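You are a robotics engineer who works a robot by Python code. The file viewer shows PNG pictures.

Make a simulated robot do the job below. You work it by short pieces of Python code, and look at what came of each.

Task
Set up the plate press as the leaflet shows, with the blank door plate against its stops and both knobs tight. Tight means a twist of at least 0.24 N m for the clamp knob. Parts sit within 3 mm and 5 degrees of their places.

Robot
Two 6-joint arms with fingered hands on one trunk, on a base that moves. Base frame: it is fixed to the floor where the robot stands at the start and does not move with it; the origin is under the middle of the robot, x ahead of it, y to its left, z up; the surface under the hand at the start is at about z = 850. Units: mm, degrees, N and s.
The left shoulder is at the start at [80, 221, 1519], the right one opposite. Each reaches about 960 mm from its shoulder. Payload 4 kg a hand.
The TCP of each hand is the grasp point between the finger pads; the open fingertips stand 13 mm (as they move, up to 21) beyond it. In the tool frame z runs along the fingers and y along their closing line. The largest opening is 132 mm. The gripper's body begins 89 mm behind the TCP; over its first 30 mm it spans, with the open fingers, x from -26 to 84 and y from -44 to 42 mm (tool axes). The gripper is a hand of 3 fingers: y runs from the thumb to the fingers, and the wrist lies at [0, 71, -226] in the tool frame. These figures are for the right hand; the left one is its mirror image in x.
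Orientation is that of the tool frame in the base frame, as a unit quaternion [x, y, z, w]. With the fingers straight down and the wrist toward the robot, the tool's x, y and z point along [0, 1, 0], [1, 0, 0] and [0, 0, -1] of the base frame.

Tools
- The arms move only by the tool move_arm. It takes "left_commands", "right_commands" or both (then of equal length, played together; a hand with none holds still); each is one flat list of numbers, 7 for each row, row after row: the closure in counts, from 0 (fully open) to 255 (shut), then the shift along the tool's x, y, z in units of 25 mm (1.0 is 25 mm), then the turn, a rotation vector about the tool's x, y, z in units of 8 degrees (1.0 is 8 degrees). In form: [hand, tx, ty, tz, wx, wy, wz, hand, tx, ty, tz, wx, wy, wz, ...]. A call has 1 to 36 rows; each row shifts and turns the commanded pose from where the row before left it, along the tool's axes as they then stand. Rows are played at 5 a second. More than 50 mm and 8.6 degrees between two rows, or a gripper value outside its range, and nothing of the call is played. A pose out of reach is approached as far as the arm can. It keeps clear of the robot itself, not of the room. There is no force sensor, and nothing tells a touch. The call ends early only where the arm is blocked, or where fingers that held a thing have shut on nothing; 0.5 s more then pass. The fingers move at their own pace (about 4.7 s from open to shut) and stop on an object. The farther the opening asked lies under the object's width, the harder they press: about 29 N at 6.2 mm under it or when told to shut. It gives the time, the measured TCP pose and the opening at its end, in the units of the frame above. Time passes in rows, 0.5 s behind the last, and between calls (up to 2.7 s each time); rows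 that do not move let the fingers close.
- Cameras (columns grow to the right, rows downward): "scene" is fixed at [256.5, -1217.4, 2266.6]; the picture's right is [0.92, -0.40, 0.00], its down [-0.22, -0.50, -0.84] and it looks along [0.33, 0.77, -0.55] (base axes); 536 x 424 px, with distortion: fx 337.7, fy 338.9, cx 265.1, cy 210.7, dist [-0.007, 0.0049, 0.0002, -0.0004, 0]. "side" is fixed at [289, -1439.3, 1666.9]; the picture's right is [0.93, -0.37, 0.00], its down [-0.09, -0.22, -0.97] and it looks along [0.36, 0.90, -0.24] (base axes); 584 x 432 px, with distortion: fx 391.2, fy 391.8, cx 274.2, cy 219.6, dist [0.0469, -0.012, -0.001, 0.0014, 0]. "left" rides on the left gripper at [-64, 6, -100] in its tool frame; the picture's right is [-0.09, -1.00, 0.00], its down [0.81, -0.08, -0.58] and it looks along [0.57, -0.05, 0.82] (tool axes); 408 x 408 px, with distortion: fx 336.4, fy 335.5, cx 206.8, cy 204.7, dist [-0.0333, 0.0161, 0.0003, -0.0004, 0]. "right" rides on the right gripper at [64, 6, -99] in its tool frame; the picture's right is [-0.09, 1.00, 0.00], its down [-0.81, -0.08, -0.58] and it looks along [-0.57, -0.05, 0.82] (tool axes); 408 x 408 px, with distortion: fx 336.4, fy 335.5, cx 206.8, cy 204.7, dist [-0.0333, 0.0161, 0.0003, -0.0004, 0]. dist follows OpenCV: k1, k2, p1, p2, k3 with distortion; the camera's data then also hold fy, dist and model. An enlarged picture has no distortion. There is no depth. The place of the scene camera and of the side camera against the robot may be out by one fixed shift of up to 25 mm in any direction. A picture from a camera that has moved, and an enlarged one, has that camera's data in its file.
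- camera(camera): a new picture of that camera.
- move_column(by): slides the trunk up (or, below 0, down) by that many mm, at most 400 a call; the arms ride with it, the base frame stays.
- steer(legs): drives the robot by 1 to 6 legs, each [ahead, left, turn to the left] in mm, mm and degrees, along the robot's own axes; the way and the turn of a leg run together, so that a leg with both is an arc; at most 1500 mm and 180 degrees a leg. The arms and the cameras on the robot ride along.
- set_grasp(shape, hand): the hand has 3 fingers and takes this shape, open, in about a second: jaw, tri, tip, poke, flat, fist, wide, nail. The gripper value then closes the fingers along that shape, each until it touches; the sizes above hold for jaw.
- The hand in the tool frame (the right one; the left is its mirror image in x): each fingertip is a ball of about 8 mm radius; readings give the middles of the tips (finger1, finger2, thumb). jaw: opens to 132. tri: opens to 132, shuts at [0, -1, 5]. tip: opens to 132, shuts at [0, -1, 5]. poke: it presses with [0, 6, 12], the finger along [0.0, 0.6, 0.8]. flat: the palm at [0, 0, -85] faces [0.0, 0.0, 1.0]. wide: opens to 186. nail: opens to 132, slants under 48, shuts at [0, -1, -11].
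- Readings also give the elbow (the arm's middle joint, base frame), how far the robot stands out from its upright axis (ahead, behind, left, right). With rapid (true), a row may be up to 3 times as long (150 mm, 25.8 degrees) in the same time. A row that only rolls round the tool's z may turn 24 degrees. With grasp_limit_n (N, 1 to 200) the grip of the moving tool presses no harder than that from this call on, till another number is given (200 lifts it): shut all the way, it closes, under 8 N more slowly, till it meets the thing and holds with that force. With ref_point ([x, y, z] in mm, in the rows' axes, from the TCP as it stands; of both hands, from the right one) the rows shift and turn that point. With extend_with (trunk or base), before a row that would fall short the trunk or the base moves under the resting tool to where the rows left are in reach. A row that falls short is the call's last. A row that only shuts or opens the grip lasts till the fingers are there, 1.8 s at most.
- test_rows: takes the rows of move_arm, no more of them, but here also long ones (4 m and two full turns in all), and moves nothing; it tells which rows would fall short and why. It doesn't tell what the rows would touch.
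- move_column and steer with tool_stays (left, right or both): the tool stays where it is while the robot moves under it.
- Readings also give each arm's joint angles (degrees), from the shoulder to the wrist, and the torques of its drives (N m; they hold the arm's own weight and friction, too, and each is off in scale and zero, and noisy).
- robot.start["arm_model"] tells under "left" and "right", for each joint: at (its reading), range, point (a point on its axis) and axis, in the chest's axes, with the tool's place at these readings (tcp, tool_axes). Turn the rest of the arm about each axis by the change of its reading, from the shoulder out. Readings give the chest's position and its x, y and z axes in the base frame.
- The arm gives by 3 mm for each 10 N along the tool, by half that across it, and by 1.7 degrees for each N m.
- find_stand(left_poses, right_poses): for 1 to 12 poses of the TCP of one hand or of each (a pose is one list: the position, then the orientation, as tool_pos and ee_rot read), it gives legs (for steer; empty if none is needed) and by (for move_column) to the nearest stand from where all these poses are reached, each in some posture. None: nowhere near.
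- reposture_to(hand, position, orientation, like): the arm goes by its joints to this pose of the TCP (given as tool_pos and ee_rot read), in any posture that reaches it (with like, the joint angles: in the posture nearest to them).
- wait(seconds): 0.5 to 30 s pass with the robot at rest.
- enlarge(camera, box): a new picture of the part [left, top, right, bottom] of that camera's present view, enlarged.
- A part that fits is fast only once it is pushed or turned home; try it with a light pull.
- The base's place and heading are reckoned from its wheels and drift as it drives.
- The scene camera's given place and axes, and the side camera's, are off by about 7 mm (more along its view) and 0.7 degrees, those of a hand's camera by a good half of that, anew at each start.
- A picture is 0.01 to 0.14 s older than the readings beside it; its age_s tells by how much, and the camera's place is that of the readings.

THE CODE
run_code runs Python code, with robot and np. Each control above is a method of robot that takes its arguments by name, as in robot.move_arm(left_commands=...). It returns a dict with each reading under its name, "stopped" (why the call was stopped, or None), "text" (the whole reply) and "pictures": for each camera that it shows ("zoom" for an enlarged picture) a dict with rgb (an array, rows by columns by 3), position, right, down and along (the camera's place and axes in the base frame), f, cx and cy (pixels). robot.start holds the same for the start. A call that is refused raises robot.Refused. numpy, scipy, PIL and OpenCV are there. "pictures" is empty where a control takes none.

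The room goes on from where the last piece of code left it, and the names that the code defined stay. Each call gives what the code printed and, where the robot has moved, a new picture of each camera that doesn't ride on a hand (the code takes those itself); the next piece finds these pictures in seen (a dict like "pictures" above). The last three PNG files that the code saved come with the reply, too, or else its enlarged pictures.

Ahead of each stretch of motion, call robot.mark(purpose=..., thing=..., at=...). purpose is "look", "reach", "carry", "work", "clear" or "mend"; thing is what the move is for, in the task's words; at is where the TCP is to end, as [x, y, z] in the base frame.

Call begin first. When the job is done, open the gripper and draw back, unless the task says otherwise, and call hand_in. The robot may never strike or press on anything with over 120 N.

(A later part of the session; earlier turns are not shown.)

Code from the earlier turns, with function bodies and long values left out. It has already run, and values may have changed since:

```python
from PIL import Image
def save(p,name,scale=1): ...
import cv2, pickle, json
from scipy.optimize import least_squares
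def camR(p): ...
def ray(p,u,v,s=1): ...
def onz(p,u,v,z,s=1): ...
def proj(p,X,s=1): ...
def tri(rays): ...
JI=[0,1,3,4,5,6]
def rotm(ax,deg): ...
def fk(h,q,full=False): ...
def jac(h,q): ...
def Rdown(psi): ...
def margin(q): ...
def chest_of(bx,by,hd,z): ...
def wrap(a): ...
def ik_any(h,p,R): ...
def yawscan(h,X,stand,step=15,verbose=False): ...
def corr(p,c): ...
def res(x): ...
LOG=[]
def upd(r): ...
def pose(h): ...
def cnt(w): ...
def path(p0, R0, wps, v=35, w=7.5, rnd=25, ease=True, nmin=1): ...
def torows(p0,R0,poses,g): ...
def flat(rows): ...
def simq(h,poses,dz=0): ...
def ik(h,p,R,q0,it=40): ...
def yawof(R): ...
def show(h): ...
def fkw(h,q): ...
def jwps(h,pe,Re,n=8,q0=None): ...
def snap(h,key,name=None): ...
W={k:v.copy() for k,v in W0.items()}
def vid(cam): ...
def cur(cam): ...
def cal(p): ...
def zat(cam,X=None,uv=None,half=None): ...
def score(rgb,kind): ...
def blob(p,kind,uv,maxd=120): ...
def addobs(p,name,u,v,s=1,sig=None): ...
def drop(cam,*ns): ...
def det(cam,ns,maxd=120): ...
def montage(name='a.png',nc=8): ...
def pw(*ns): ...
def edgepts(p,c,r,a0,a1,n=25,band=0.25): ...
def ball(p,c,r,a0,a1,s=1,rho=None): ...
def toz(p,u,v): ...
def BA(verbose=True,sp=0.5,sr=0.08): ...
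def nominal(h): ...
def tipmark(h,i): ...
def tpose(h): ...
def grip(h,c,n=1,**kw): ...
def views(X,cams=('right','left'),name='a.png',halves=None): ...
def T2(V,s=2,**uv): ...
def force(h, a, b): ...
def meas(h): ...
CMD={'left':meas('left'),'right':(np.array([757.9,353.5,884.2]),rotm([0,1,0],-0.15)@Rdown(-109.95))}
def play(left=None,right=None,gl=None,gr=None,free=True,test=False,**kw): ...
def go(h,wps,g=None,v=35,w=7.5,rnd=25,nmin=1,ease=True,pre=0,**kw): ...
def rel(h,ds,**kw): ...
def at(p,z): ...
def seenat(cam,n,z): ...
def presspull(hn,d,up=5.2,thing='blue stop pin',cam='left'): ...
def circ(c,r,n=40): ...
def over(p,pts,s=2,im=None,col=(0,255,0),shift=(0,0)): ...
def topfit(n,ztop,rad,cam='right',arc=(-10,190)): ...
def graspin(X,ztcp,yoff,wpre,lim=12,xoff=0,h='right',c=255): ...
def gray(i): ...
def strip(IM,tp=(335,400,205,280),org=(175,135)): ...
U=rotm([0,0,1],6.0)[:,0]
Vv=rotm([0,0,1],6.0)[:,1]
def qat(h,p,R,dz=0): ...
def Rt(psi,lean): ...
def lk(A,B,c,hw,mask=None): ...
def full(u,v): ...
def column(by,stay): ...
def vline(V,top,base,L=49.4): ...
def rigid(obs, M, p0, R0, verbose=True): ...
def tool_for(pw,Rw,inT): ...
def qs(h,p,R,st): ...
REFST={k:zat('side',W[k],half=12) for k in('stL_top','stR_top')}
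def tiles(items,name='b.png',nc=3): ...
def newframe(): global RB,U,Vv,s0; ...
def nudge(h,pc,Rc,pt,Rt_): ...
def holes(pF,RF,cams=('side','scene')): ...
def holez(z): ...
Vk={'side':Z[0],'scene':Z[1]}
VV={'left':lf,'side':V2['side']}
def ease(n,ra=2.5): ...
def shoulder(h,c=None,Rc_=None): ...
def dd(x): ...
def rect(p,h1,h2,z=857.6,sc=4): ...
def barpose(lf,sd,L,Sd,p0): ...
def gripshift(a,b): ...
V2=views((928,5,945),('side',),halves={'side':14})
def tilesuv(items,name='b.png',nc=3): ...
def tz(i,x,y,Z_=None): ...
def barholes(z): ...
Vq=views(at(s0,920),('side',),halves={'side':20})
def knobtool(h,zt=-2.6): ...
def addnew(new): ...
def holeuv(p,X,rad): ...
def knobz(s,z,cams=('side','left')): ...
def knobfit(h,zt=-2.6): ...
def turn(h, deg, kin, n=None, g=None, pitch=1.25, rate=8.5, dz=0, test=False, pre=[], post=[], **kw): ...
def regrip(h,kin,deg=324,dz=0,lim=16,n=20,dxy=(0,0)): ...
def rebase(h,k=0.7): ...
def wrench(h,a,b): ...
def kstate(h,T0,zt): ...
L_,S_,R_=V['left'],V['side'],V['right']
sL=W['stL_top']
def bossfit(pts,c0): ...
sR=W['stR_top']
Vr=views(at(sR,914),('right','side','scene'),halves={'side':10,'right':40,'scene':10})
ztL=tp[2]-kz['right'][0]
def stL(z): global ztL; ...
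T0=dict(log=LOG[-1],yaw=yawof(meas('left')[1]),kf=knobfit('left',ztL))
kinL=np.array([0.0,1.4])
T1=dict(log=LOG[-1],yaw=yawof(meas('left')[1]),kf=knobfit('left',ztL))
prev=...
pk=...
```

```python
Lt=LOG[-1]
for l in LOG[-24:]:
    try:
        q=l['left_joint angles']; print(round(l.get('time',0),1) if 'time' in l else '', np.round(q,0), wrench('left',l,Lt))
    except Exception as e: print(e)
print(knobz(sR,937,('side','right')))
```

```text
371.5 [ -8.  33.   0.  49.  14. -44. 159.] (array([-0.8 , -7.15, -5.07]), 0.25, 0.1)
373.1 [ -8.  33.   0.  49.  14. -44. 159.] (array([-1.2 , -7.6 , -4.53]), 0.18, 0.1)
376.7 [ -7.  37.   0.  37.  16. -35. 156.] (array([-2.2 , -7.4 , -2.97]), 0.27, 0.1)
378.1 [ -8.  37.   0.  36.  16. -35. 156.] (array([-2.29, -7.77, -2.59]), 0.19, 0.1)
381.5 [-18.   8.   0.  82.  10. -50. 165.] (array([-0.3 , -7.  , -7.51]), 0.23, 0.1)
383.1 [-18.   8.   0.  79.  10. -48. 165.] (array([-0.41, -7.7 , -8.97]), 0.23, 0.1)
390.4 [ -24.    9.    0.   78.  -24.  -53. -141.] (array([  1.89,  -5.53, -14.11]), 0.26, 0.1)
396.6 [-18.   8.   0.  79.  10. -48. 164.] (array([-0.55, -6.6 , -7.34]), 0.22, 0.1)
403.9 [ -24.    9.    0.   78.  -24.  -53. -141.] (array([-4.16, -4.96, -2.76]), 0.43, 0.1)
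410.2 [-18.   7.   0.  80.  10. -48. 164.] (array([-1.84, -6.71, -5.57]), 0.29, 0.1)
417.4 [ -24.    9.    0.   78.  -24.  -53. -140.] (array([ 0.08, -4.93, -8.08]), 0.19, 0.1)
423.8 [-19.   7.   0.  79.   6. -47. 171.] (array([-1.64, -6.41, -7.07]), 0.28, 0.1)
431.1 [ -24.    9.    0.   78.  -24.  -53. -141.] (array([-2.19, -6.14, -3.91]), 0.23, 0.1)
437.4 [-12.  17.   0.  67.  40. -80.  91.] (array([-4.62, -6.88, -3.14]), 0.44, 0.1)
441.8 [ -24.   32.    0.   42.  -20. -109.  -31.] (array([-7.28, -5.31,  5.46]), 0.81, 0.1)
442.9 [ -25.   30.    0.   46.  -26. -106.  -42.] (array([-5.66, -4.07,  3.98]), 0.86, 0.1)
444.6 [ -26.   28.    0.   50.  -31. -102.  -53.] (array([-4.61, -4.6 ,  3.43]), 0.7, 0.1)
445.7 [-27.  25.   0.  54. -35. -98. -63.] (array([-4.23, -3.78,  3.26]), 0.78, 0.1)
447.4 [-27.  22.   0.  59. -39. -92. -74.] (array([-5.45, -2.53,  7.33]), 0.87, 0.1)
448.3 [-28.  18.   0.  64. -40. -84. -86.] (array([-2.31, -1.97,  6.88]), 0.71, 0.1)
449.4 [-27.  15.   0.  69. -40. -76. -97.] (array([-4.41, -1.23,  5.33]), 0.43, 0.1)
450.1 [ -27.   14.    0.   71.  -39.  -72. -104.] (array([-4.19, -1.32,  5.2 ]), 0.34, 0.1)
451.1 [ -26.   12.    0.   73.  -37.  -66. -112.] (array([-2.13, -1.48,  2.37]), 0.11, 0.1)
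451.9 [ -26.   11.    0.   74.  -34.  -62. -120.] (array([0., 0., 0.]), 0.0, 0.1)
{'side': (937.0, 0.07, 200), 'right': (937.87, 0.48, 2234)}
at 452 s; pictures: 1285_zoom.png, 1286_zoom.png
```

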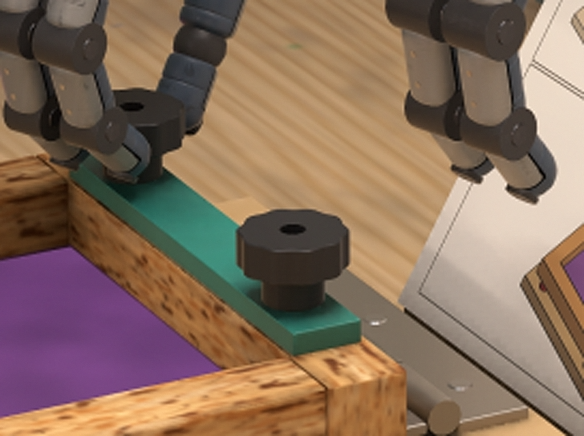

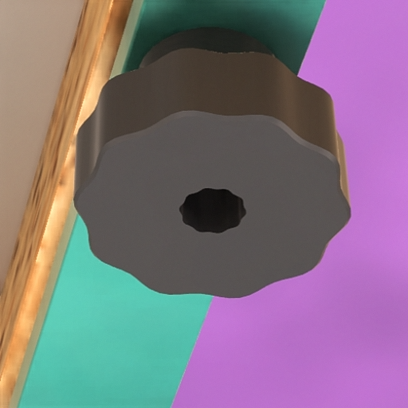

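```python
def gravreg(h,l):
    am=robot.start['arm_model'][h]; q=np.array(l[h+'_joint angles']); Rc=np.array(l['chest axes']).T; g=Rc.T@[0,0,-1.]
    R=np.eye(3); t=np.zeros(3); Rs=[];pts=[];axs=[]
    for j in JI:
        a=np.array(am['axis'][j]); a=a/np.linalg.norm(a); p0=np.array(am['point'][j]); pw=R@p0+t; aw=R@a
        D=rotm(aw,q[j]-am['at'][j]); R=D@R; t=pw+D@(t-pw); Rs.append(R); pts.append(pw); axs.append(aw)
    # tau_i = a_i . sum_{j>=i} (R_j m_j) x g  (lumped first moments), own set for each joint (scale)
    return [np.r_[np.concatenate([Rs[j].T@np.cross(g,axs[i]) for j in range(i,6)]),1] for i in range(6)]
def gravfit(h,ls):
    X=[gravreg(h,l) for l in ls]; Y=np.array([np.array(l[h+'_joint torques'])[JI] for l in ls]); co=[];sd=[]
    for i in range(6):
        A=np.array([x[i] for x in X]); w=np.ones(len(A))
        for it in range(8):
            c=np.linalg.solve((A*w[:,None]).T@A+1e-4*np.eye(A.shape[1]),(A*w[:,None]).T@Y[:,i]); r=Y[:,i]-A@c; s=1.48*np.median(abs(r)); w=1/(1+(r/(2.5*s))**2)
        co.append(c); sd.append(s)
    return co,np.array(sd)
def wr2(h,l,GF):
    co,sd=GF; x=gravreg(h,l); dt=np.array(l[h+'_joint torques'])[JI]-np.array([x[i]@co[i] for i in range(6)])
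    q=np.array(l[h+'_joint angles'])[JI]; J,p,R=jac(h,q); Rc=np.array(l['chest axes']).T
    A=-np.c_[J[:3].T/1000,J[3:].T@Rc.T@[0,0,1]]; xx=np.linalg.lstsq(A/sd[:,None],dt/sd,rcond=None)[0]; C=np.linalg.inv((A/sd[:,None]).T@(A/sd[:,None]))
    return Rc@xx[:3],round(float(xx[3]),2),round(float(np.sqrt(C[3,3])),2),dt
ls=[l for l in LOG if 'left_joint torques' in l and l['time']<446]
GL=gravfit('left',ls); print(GL[1])
for l in LOG[-20:]: print(l['time'],*wr2('left',l,GL))
ls=[l for l in LOG if 'right_joint torques' in l]
GR=gravfit('right',ls); print(GR[1])
for l in LOG[-48:-18]: print(l['time'],np.round(l['right_joint angles'][6]),*wr2('right',l,GR))
```

```text
[0.31 0.3  0.32 0.05 0.07 0.04]
381.5 [-1.18  0.31  1.65] -0.07 0.06 [-0.78  0.17 -0.5  -0.07  0.15  0.05]
383.1 [-1.56  1.51  3.25] -0.02 0.06 [-0.77 -0.13 -1.1   0.19  0.15  0.09]
390.4 [-3.51  0.57  7.99] 0.07 0.05 [ 0.71 -1.68 -2.08  0.2   0.35  0.04]
396.6 [-0.47 -0.28  0.66] -0.03 0.06 [ 0.56 -0.52  0.28 -0.06  0.1  -0.03]
403.9 [ 3.59 -0.82 -4.19] -0.02 0.05 [ 0.77 -0.59  1.13 -0.02 -0.54 -0.15]
410.2 [ 0.99 -0.54 -1.53] 0.01 0.06 [ 0.19  0.1   0.29 -0.04 -0.14 -0.02]
417.4 [-1.27 -0.46  1.54] 0.15 0.05 [ 1.07 -0.26  0.08 -0.08  0.21 -0.15]
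423.8 [ 0.76 -0.31 -0.11] 0.04 0.06 [ 0.3  -0.22 -0.44 -0.01 -0.2  -0.04]
431.1 [ 1.21  0.38 -2.5 ] 0.15 0.05 [-0.23  0.28  1.08  0.08  0.02 -0.11]
437.4 [-0.09 -1.36 -1.34] 0.04 0.05 [ 2.24  0.26  0.22 -0.12 -0.02 -0.09]
441.8 [-0.27  0.68  0.01] -0.06 0.05 [-0.74  0.12  0.4   0.12  0.08  0.04]
442.9 [-0.53 -0.1   0.2 ] -0.01 0.05 [-0.41  0.08  0.18 -0.08  0.1   0.07]
444.6 [-1.14  0.71  0.5 ] 0.06 0.05 [-0.55  0.18  1.01  0.05  0.34  0.04]
445.7 [-0.84  0.14 -0.63] 0.03 0.05 [ 0.19  0.37  1.46 -0.08  0.19  0.05]
447.4 [ 0.27 -0.71 -5.63] -0.0 0.05 [ 0.4   1.84  2.7  -0.5  -0.21 -0.03]
448.3 [-1.56 -1.46 -6.82] 0.17 0.05 [ 0.28  3.09  3.71 -0.97  0.26 -0.03]
449.4 [ 1.39 -2.45 -7.97] 0.25 0.05 [ 1.39  2.07  3.08 -0.91 -0.25 -0.43]
450.1 [ 1.54 -2.7  -8.39] 0.27 0.05 [ 1.57  1.92  3.54 -0.95 -0.22 -0.49]
451.1 [ 0.15 -2.97 -6.94] 0.42 0.05 [ 1.3   2.36  2.74 -1.04  0.11 -0.55]
451.9 [-1.57 -4.93 -5.1 ] 0.45 0.05 [ 3.24  1.63  3.21 -1.39  0.27 -0.68]
[0.52 0.88 0.64 0.09 0.17 0.09]
276.1 -162.0 [ 1.02 -0.04 -0.85] 0.09 0.11 [ 0.06 -0.39  0.24  0.01 -0.17  0.06]
276.7 -162.0 [-0.67  0.16  1.53] 0.06 0.11 [ 0.98 -0.19 -0.44  0.01  0.02  0.02]
277.9 -162.0 [-0.72 -0.55  0.26] -0.05 0.11 [-0.26  0.53 -0.03  0.12  0.16  0.02]
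279.4 -162.0 [-0.32 -0.07  0.94] 0.03 0.11 [ 0.04 -0.16 -0.35  0.02 -0.    0.03]
280.8 -162.0 [ 0.13  0.09 -1.61] 0.04 0.11 [-0.27  0.04  0.85 -0.08  0.11  0.03]
282.2 -162.0 [-0.41  0.08  1.55] -0.06 0.11 [ 0.36 -0.05 -0.69  0.03 -0.03 -0.06]
290.5 -166.0 [ 0.74  0.06 -0.36] -0.01 0.12 [ 1.55  0.26 -0.1   0.18 -0.14 -0.07]
292.6 -166.0 [-3.39 -0.61  1.66] -0.1 0.12 [ 0.42  0.62  0.58 -0.18  0.68 -0.1 ]
293.7 -166.0 [-4.73  0.27  6.08] -0.13 0.12 [ 1.28  0.14 -1.55 -0.41  0.47 -0.25]
298.5 -6.0 [-1.37 -3.88  4.71] 0.11 0.11 [-1.68 -0.49 -0.16  0.75  0.97 -0.14]
303.4 148.0 [-3.29 -0.33 -1.07] -0.03 0.12 [-0.65  3.52  1.15 -0.24  0.75 -0.16]
310.1 -157.0 [ 0.09  0.18 -0.26] 0.2 0.12 [-0.19 -0.01 -0.   -0.06 -0.08  0.16]
317.5 148.0 [-3.55  1.08 -5.1 ] 0.29 0.12 [ 1.77  5.08  2.47 -0.32  1.07 -0.08]
323.8 -157.0 [ 3.28  1.17 -1.53] -0.06 0.12 [ 0.47 -1.07 -0.4   0.11 -0.66 -0.14]
331.2 148.0 [-2.96  2.21 -5.29] -0.01 0.12 [ 1.14  3.4   3.07 -0.57  0.88 -0.33]
337.7 -158.0 [ 1.88  0.67 -2.38] 0.01 0.12 [ 0.15  0.32  0.26  0.02 -0.3  -0.04]
345.1 148.0 [-4.95  1.11 -4.22] 0.14 0.12 [ 0.67  5.07  3.02 -0.55  1.32 -0.24]
351.5 -158.0 [-0.48 -0.28 -2.34] -0.22 0.12 [-0.15  2.36  0.71 -0.04  0.28 -0.16]
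358.8 146.0 [ 25.65 -11.96  -8.67] 1.26 0.12 [-10.79  -8.53  -1.65   4.6   -3.96   3.43]
360.6 147.0 [ 1.05  1.32 -1.74] 0.07 0.12 [-0.23 -0.5   0.71 -0.19 -0.13  0.06]
364.2 88.0 [ 0.58  0.37 -1.81] -0.02 0.11 [-0.3   0.45  0.63  0.05 -0.14  0.06]
365.2 93.0 [ 4.23  0.36 -6.57] 0.25 0.11 [-0.27 -0.21  1.44  0.64 -0.72  0.57]
366.2 98.0 [ 7.02 -1.56 -3.39] 0.41 0.11 [-1.27 -2.4  -0.97  1.02 -1.18  0.93]
367.5 98.0 [ 0.08  0.26 -0.68] 0.05 0.11 [-0.28 -0.03  0.66 -0.03  0.03  0.06]
371.5 161.0 [ 0.51 -0.42  0.18] -0.04 0.11 [-0.01  0.74 -0.76  0.13 -0.19  0.02]
373.1 161.0 [-0.54 -0.51  1.58] 0.08 0.11 [ 0.28 -1.07 -0.29  0.08  0.07  0.07]
376.7 161.0 [-0.06  0.16  0.13] 0.05 0.11 [ 0.48 -0.96  0.36 -0.03  0.06  0.01]
378.1 161.0 [-0.15 -0.31 -1.38] -0.13 0.11 [-0.02 -0.54  1.24  0.13  0.18 -0.09]
381.5 161.0 [ 0.6  -0.16  0.27] -0.18 0.11 [-0.71 -0.43 -0.18  0.05 -0.19 -0.09]
383.1 161.0 [-0.05 -0.14  0.28] -0.1 0.11 [ 0.49 -0.59  0.04  0.08  0.   -0.08]
at 452 s; pictures: none, as the robot has not moved
```

```python
p0=CMD['left'][0].copy(); tgt=np.array([815,375,1050.])
robot.mark(purpose='clear',thing='clamp knob',at=tgt.tolist())
go('left',[(p0+[0,0,45],None),(tgt,None)],g=cnt(52),v=25,pre=1,test=True)
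go('left',[(p0+[0,0,45],None),(tgt,None)],g=cnt(52),v=25,pre=1)
for i in range(3): print(knobz(sL,937,('side','scene','right','left')),'\n   R',knobz(sR,937,('side','scene','right','left')))
o=views(at((sL+sR)/2,922),('right','side','left'),halves={'right':150,'side':12,'left':110})
```

```text
9 rows; every row is in reach
left fingertips at the last pose, as now bent (base frame): [[790.0, 375.0, 1047.0], [804.0, 355.0, 1047.0], [834.0, 385.0, 1049.0]]
left t 455.8 p [ 814.6  374.9 1051.9] yaw -150.8 lean [0.06, 0.1] w 51.3 tips [[-12.3, 34.5, 5.4], [12.2, 33.7, 4.4], [-0.3, -34.6, 4.0]] 
   q [-24.7, 0.0, 0.0, 107.6, -29.4, -79.8, -133.7] tq [-1.35, 7.78, -0.48, 7.45, -0.4, 0.65, 0.08] chest [340.6, 235.1, 1586.1]
   meas [ 814.7   374.84 1051.09] off [-0.3  -0.16  1.09] [0.11, -0.15, 0.18]
{'side': (936.95, -0.27, 176), 'scene': (936.8, -0.31, 192), 'right': (937.53, 0.58, 1085), 'left': (935.6, -0.14, 2886)} 
   R {'side': (937.13, 0.04, 201), 'scene': (937.01, -0.06, 218), 'right': (938.13, 0.7, 2251), 'left': (935.8, -0.64, 1495)}
{'side': (936.96, -0.29, 175), 'scene': (936.8, -0.31, 192), 'right': (937.54, 0.59, 1085), 'left': (935.6, -0.14, 2888)} 
   R {'side': (937.14, 0.03, 200), 'scene': (937.02, -0.04, 219), 'right': (938.13, 0.7, 2251), 'left': (935.8, -0.64, 1495)}
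{'side': (936.95, -0.27, 176), 'scene': (936.8, -0.31, 192), 'right': (937.54, 0.58, 1083), 'left': (935.6, -0.14, 2887)} 
   R {'side': (937.14, 0.03, 200), 'scene': (937.02, -0.02, 218), 'right': (938.13, 0.7, 2251), 'left': (935.8, -0.64, 1495)}
at 456 s; pictures: scene, side, a.png, b.png, c.png
```

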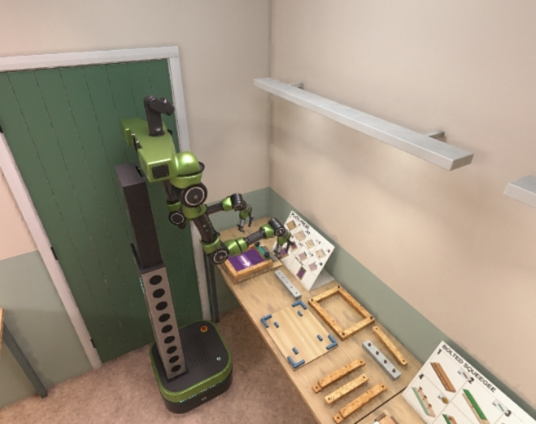

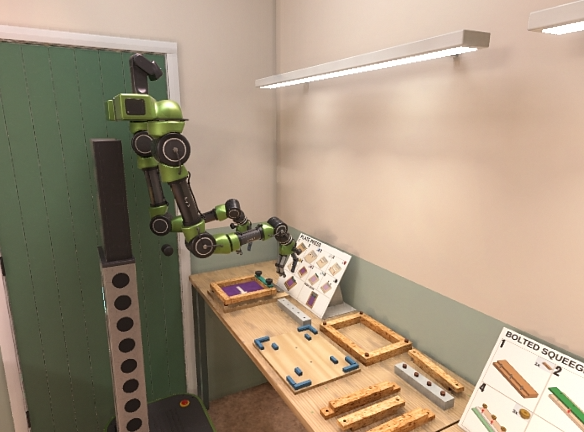

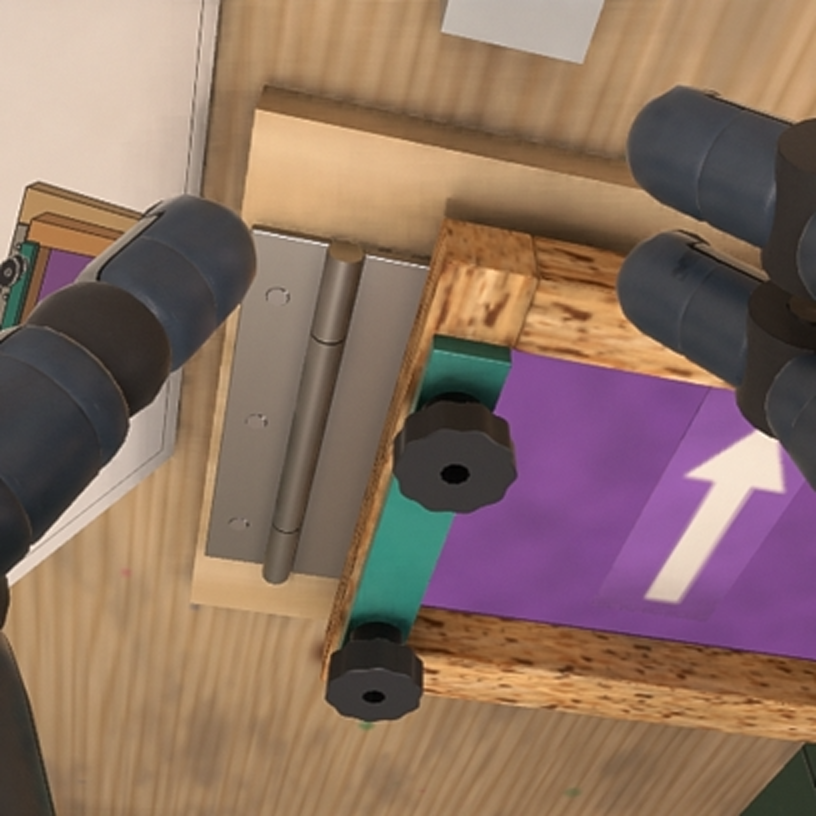

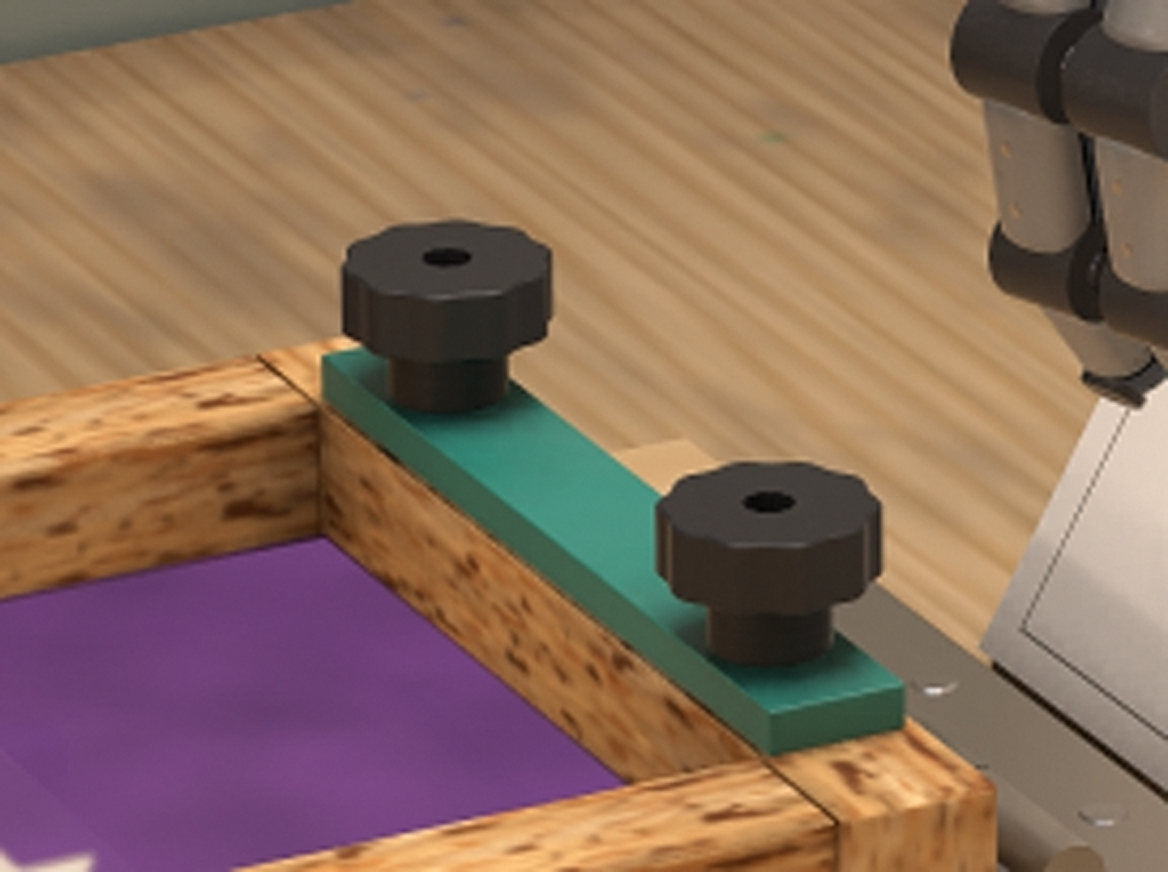

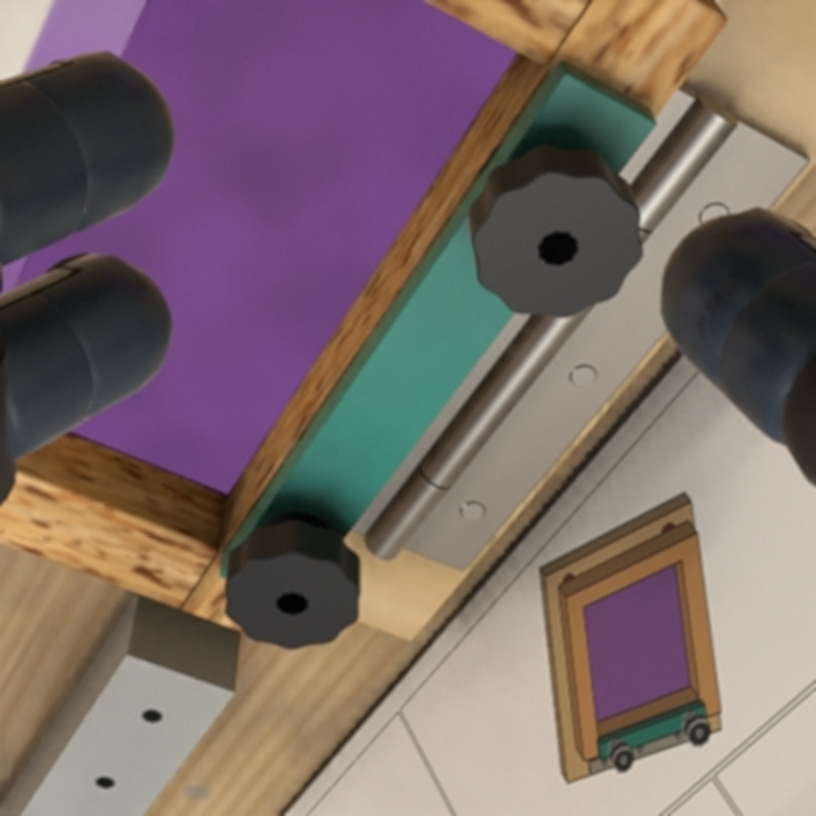

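```python
import glob,os
fs=sorted(glob.glob('*_zoom.png'),key=lambda s:int(s.split('_')[0])); print(len(fs),fs[-3:],os.getcwd())
for f in fs[-230:]:
    im=Image.open(f)
    if im.size[0]==584: print(f,str(im.info)[:230])
```

```text
0 [] /workdir/runs/start0
at 456 s; pictures: none, as the robot has not moved
```

```python
def Km(p): return np.array([[p['f'],0,p['cx']],[0,p.get('fy',p['f']),p['cy']],[0,0,1]])@np.array([p['right'],p['down'],p['along']])
now=o['side']
def warp(p): return cv2.warpPerspective(p['rgb'],Km(now)@np.linalg.inv(Km(p)),(584,436),flags=cv2.INTER_CUBIC)
olds={'stL':REFST['stL_top'],'stR':REFST['stR_top'],'V2':V2['side'],'VV':VV['side'],'Vq':Vq['side'],'S_':S_,'Vr':Vr['side'],'Vk':Vk['side'],'now':now}
ims=[]
for k,p in olds.items():
    w=warp(p).copy(); cv2.putText(w,k,(5,25),0,0.9,(255,255,0),2); ims.append(w)
Image.fromarray(np.vstack([np.hstack(ims[i:i+3]) for i in (0,3,6)])).save('a.png')
```

```text
at 456 s; pictures: a.png
```

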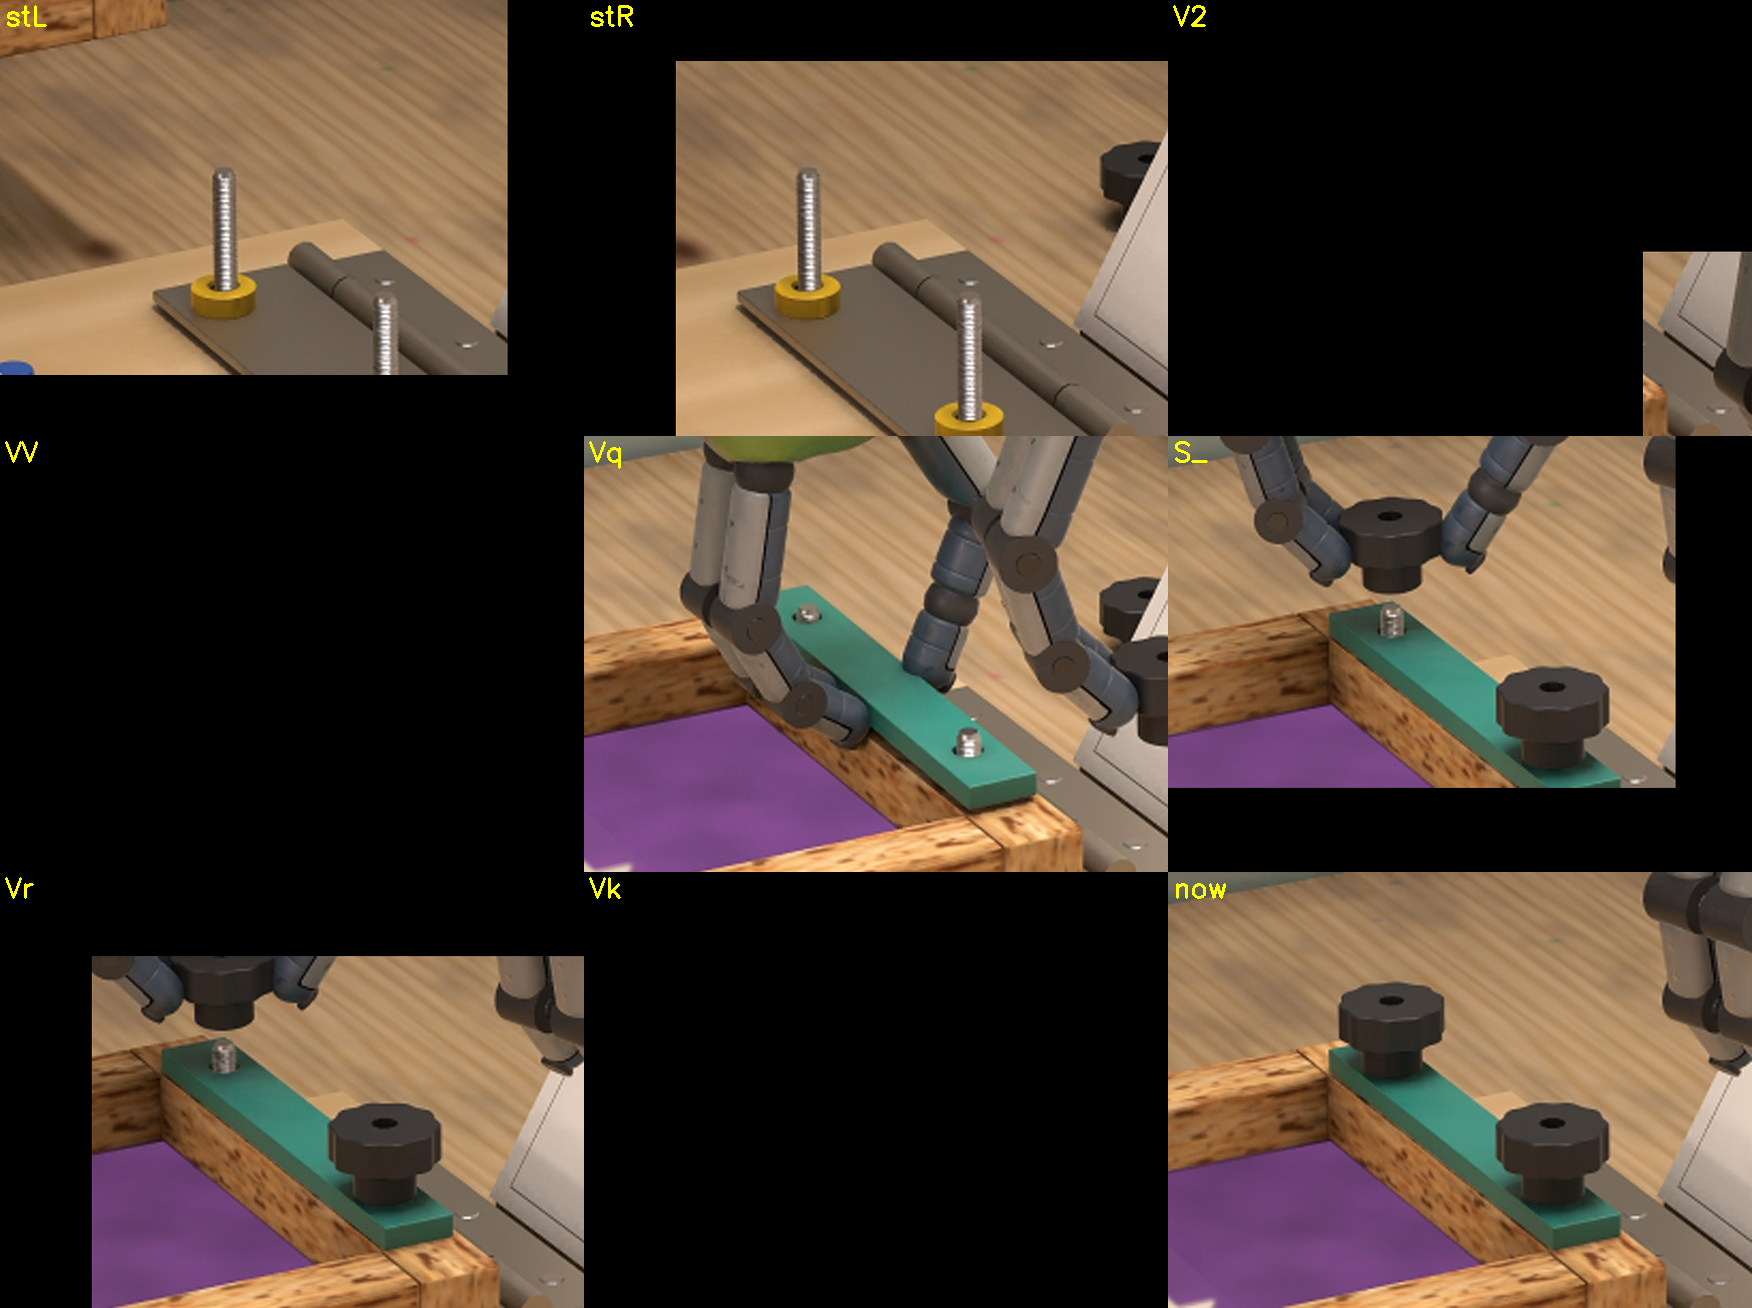

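```python
A_=warp(Vr['side']).astype(np.float32); B_=now['rgb'].astype(np.float32)
def shiftof(A,B,box):
    x0,y0,x1,y1=box; A=cv2.GaussianBlur(A,(0,0),1.2); B=cv2.GaussianBlur(B,(0,0),1.2)
    from scipy.ndimage import map_coordinates
    yy,xx=np.mgrid[y0:y1,x0:x1]
    def f(s): return np.concatenate([(map_coordinates(B[...,c],[yy+s[1],xx+s[0]],order=3)*s[2+c]+s[5]-A[y0:y1,x0:x1,c]).ravel() for c in range(3)])
    return least_squares(f,[0.1,0.1,1,1,1,0],diff_step=1e-3).x[:2]
mm=np.linalg.norm(sR-now['position'])/now['f']; print('mm/px',mm)
for n,b in dict(hinge=(455,335,485,352),hinge2=(535,398,570,418),leaf=(490,290,540,350),knobR=(345,228,445,300),barRend=(370,338,458,362),barRend2=(380,345,458,378),frameR=(405,385,500,430),barL=(158,182,185,215),frameL=(100,180,150,280),frameMid=(210,265,300,330),barMid=(240,225,320,290)).items():
    print(n,np.round(shiftof(A_,B_,b)*mm,3))
```

```text
mm/px 0.31949224706520324
hinge [-0.   -0.03]
hinge2 [ 0.1  -0.04]
leaf [ 0.   -0.05]
knobR [ 0.02 -0.06]
barRend [-0.14 -0.05]
barRend2 [-0.2  -0.06]
frameR [-0.31 -0.08]
barL [0.57 0.69]
frameL [-0.26  0.13]
frameMid [-0.35 -0.08]
barMid [-0.38 -0.23]
at 456 s; pictures: none, as the robot has not moved
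```

```python
tl=np.array([740,385,1085.]); tr=np.array([800,70,1075.])
robot.mark(purpose='clear',thing='plate press',at=tr.tolist())
pr=path(*CMD['right'],[(tr,None)],v=22,w=7.5,rnd=25,nmin=10,ease=True); pl=path(*CMD['left'],[(tl,None)],v=22,w=7.5,rnd=25,nmin=len(pr),ease=True)
play(left=pl,right=pr,gl=0,gr=0,test=True)
play(left=pl,right=pr,gl=0,gr=0)
save(cur('left'),'a.png',2); save(cur('right'),'b.png',2)
Cc=(sL+sR)/2-110*U; Cc[2]=880
save(zat('side',Cc,half=50),'c.png',2)
print({k:np.round(v,1) for k,v in W.items()})
```

```text
10 rows; every row is in reach
left fingertips at the last pose, as now bent (base frame): [[704.0, 379.0, 1081.0], [716.0, 358.0, 1081.0], [771.0, 402.0, 1082.0]]
right fingertips at the last pose, as now bent (base frame): [[773.0, 46.0, 1069.0], [763.0, 68.0, 1069.0], [831.0, 85.0, 1070.0]]
left t 458.2 p [ 739.4  386.3 1086.7] yaw -150.8 lean [0.06, 0.1] w 130.8 tips [[-11.7, 73.9, 4.3], [11.8, 74.3, 5.3], [0.1, -76.1, 4.3]] 
   q [-27.4, -9.7, 0.0, 123.5, -30.2, -86.3, -134.5] tq [-0.93, 4.81, -0.51, 7.31, -0.26, 0.41, 0.01] chest [338.9, 234.4, 1586.4]
   meas [ 739.17  385.5  1085.65] off [-0.83  0.5   0.65] [-0.01, -0.16, 0.14]
right t 458.2 p [ 798.9   69.6 1074.9] yaw -156.0 lean [-0.06, -0.1] w 131.1 tips [[11.3, 74.4, 5.2], [-12.2, 74.0, 4.5], [-0.4, -75.3, 4.3]] 
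   q [1.9, -11.3, 0.0, 122.9, 13.5, -73.8, 160.2] tq [2.11, 7.7, 0.8, 9.43, 0.21, 0.53, 0.23] chest [338.9, 234.4, 1586.4]
   meas [ 799.63   69.47 1074.04] off [-0.37 -0.53 -0.96] [-0.02, -0.02, 0.04]
{'hRL': array([646.1, 343.5, 867.3]), 'hB1': array([757.3, 346.9, 867.3]), 'hB2': array([795.4, 313.7, 867.3]), 'hB3': array([803.6, 233.7, 867.3]), 'hRR': array([663.2, 174.4, 867.3]), 'stL_top': array([879.4, 342.7, 922.1]), 'stL_bot': array([880. , 343. , 872.3]), 'stR_top': array([891.8, 222.9, 922. ]), 'stR_bot': array([891.8, 224.5, 872.4]), 'sp1': array([863. ,  34.9, 857.2]), 'sp2': array([ 752.9, -512.9,  857.2]), 'fhR': array([928. , 502.6, 872.9]), 'fhL': array([911.2, 622.7, 872.9]), 'barh1': array([786.4,  29.8, 857.7]), 'barh2': array([775.8, -89.9, 857.7]), 'b1': array([907.9,  94.7, 885.4]), 'b2': array([912.5,  53. , 885.4]), 'b3': array([917.1,  10.8, 885.4]), 'r1': array([922.2, -34.8, 890.1]), 'r2': array([927.5, -83.8, 890.1]), 'k2': array([ 979. , -521.2,  874. ]), 'k1': array([1036.5,  423.2,  874. ]), 'spot': array([ 653.8, -123.2,  849.5]), 'gspot': array([ 729.1, -560. ,  849.5]), 'cFL': array([618.9, 380.7, 867.2]), 'cFR': array([643.8, 132.4, 867.3]), 'cBL': array([947.6, 414.5, 867.3]), 'cBR': array([973.7, 165.4, 867.3]), 'frFR': array([684.9, 406.4, 873.4]), 'frBR': array([948.6, 456.1, 872.9]), 'frBL': array([906.1, 666.3, 873.4]), 'jigc': array([ 715.5, -470. ,  855.7]), 'hgR': array([878.9, 197.2, 872.3]), 'pink': array([979.3, 427.9, 849.5]), 'pl1': array([664. ,  60.3, 861.1]), 'pl2': array([687.2, -76.5, 861.1]), 'pl3': array([740.4, -67.6, 861.1]), 'g2': array([ 818.3, -482.8,  849.5]), 'leafL': array([972.2, 332.9, 855.5]), 'frFL': array([653.1, 622.7, 873.4]), 'b1c': array([914. ,  94.2, 884.2]), 'b2c': array([918.1,  51.6, 884.2]),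 'b3c': array([922.4,   8.7, 884.2]), 'r1c': array([926.9, -38.1, 887.1]), 'r2c': array([931.9, -87.8, 887.1]), 'sp1c': array([863. ,  35.2, 853.8]), 'sp2c': array([ 752.6, -513.2,  853.8]), 'hoA': array([891.6, 116.9, 879.6]), 'hoB': array([930.9, 121. , 879.6]), 'pB1': array([756.4, 349.8, 872.7]), 'pB2': array([794.4, 316.7, 872.7]), 'pB3': array([802.9, 236.9, 872.6]), 'pl4': array([717.3,  69.9, 861.1]), 'fFR': array([693.4, 417.9, 872.9]), 'fiFR': array([716.4, 449.4, 872.8]), 'fiBR': array([917.7, 479. , 872.8]), 'fiBL': array([893. , 640.6, 872.9]), 'fBL': array([916.4, 671.5, 872.9]), 'fiFL': array([691.1, 612.3, 872.9]), 'phr2': array([932.2, -87.3, 880. ]), 'phr1': array([927.1, -37.5, 879.9]), 'phb3': array([922.5,   8.4, 879.8]), 'phb2': array([918.1,  51.1, 879.7]), 'F2hR': array([890.9, 220.8, 964.6]), 'F2BR': array([909.2, 173.5, 964. ]), 'F2jBR': array([882.2, 170.1, 963.5]), 'F2iBR': array([879.5, 198.1, 963.7]), 'F2FR': array([652.4, 145.6, 962.4]), 'F3hR': array([891.1, 224.8, 949.5]), 'F3BR': array([909.6, 176.8, 950. ]), 'F3jBR': array([882.5, 173.8, 949.1]), 'F3FR': array([652.6, 149. , 948.7]), 'rv1': array([951.5, 229.9, 870.4]), 'rv2': array([945.3, 289.2, 871. ]), 'rv3': array([939.3, 349. , 871.3]), 'B1h2': array([889.9, 224.3, 947.3]), 'B1h1': array([877.1, 344.7, 947. ]), 'B1c2': array([904.3, 201.1, 947.1]), 'B1c3': array([880.7, 198.3, 947.6]), 'B2h2': array([891.8, 222.9, 933.8]), 'B2h1': array([879.1, 343.4, 932.9]), 'B2c2': array([906.2, 199.7, 933.7]), 'B2c3': array([882.5, 196.9, 933.7]), 'K1': array([892. , 222.7, 952.1]), 'bc2': array([905.8, 200.9, 912.7]), 'bc3': array([882.2, 198.7, 912.5]), 'K2': array([879.7, 344. , 953.4]), 'bc1': array([889. , 369.5, 912.6]), 'bc4': array([865.6, 366.7, 913.2])}
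at 458 s; pictures: scene, side, a.png, b.png, c.png
```

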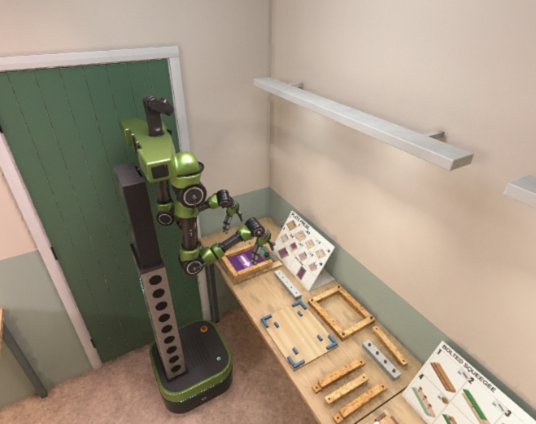

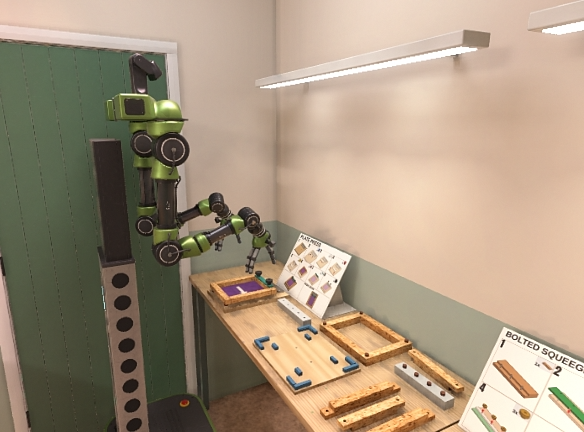

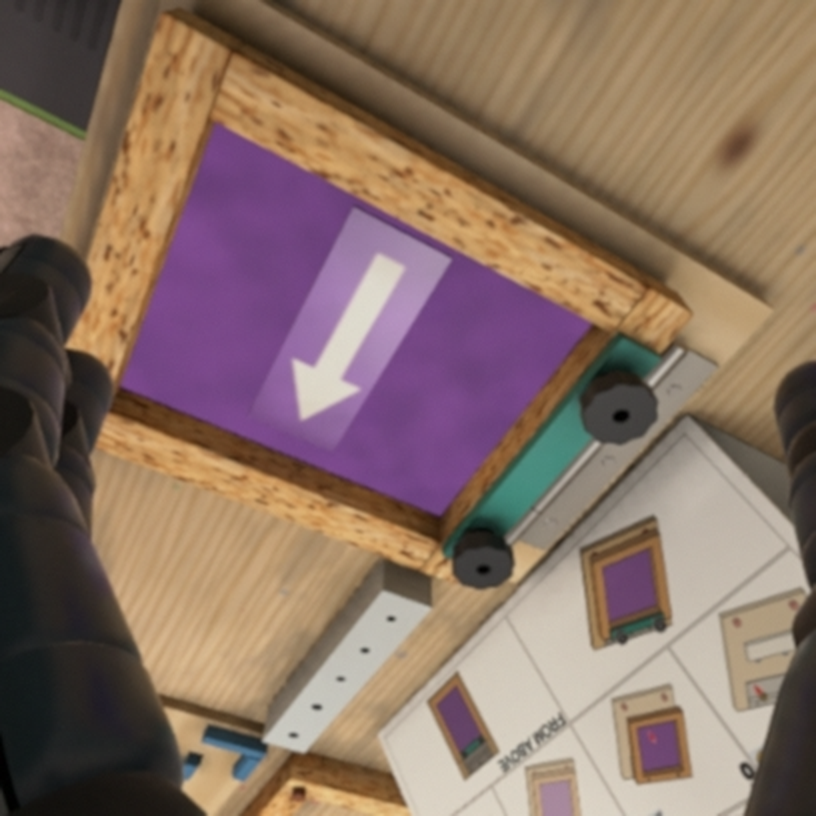

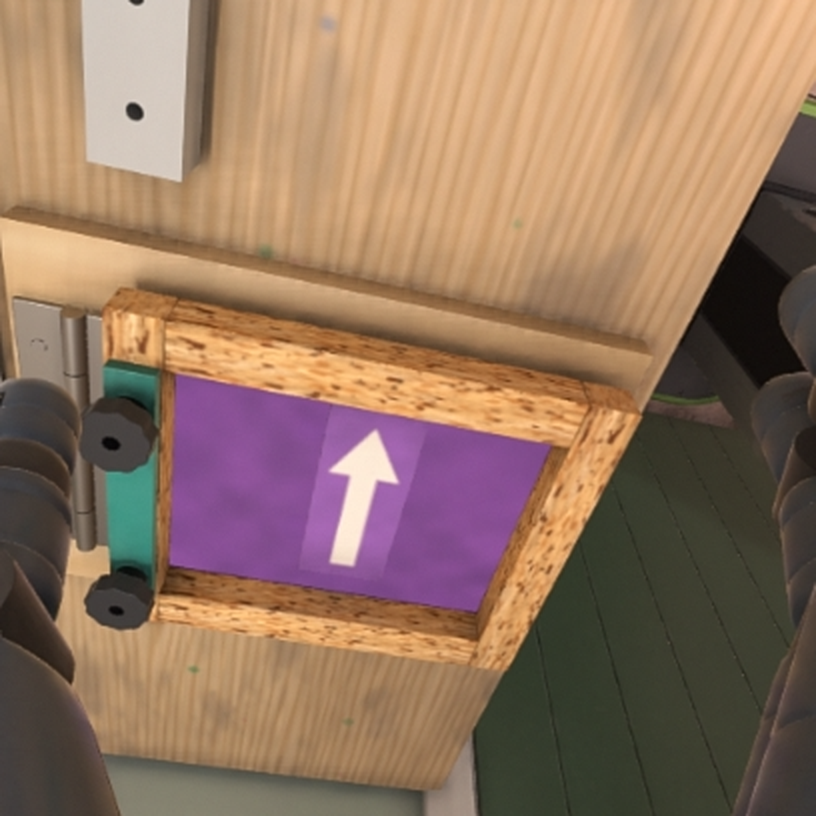

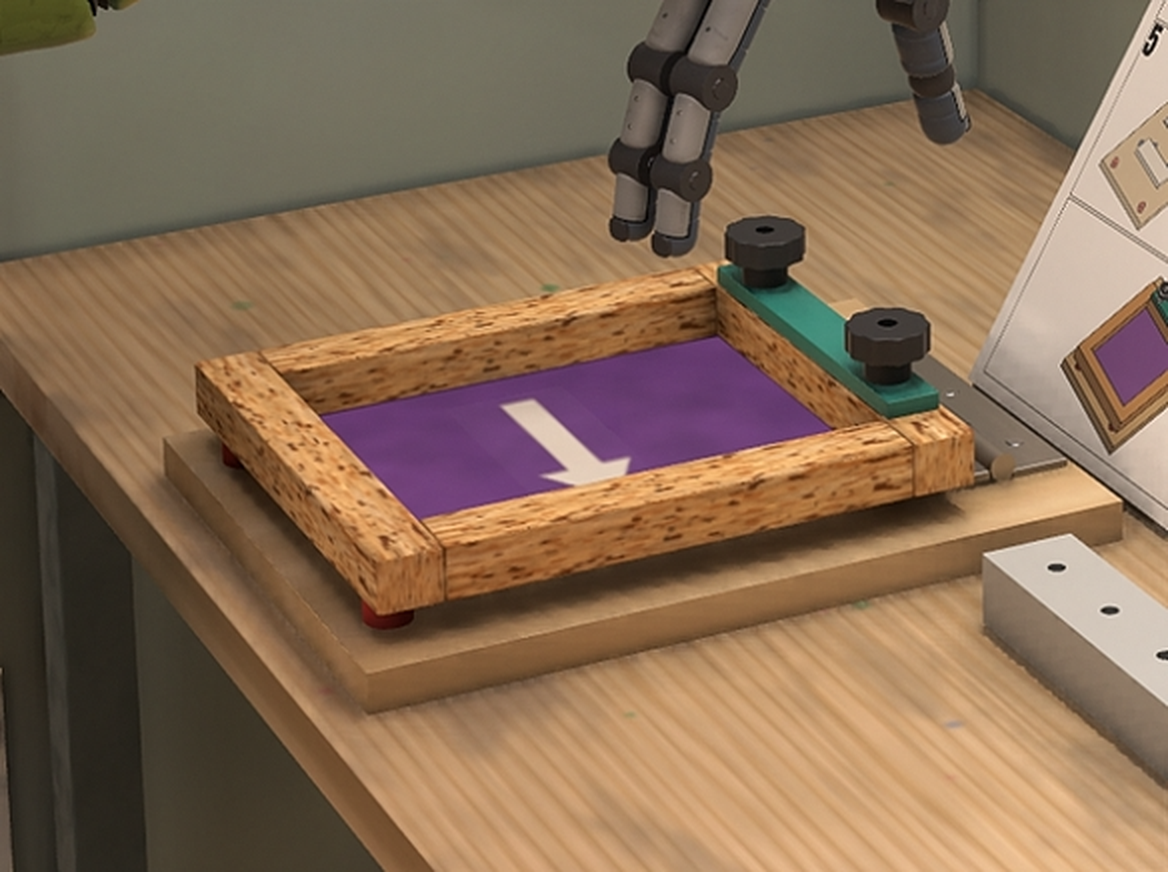

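```python
C0=(W['pB2']+W['pB3'])/2-33*U; C0[2]=874
outs=[]
for c in ('left','right'):
    p=zat(c,C0,half=95)
    a=np.arange(-60,60,0.25); b=np.arange(-100,100,0.25)
    for z in (879.0,):
        P_=at(C0,z)+(-a[:,None,None])*U+(-b[None,:,None])*Vv
        uv=proj(cal(p),P_.reshape(-1,3)).astype(np.float32).reshape(len(a),len(b),2); im=cv2.remap(p['rgb'],uv[...,0],uv[...,1],cv2.INTER_CUBIC)
        im=np.clip((im.astype(float)-[90,40,100])*2.5,0,255).astype(np.uint8).copy()
        for k in('pB1','pB2','pB3'):
            d=W[k]-C0; cv2.circle(im,(int((100-d@Vv)*4),int((60-d@U)*4)),24,(0,255,255),1)
        outs.append(im)
Image.fromarray(np.vstack(outs)).save('a.png')
s0=robot.start['pictures']; 
Image.fromarray(np.hstack([cv2.resize(x['rgb'][200:,180:],None,fx=2,fy=2,interpolation=cv2.INTER_CUBIC) for x in (s0['side'],seen['side'])])).save('b.png')
save(zat('side',np.array([1060,120,985.]),half=56),'c.png',2)
```

```text
at 458 s; pictures: a.png, b.png, c.png
```

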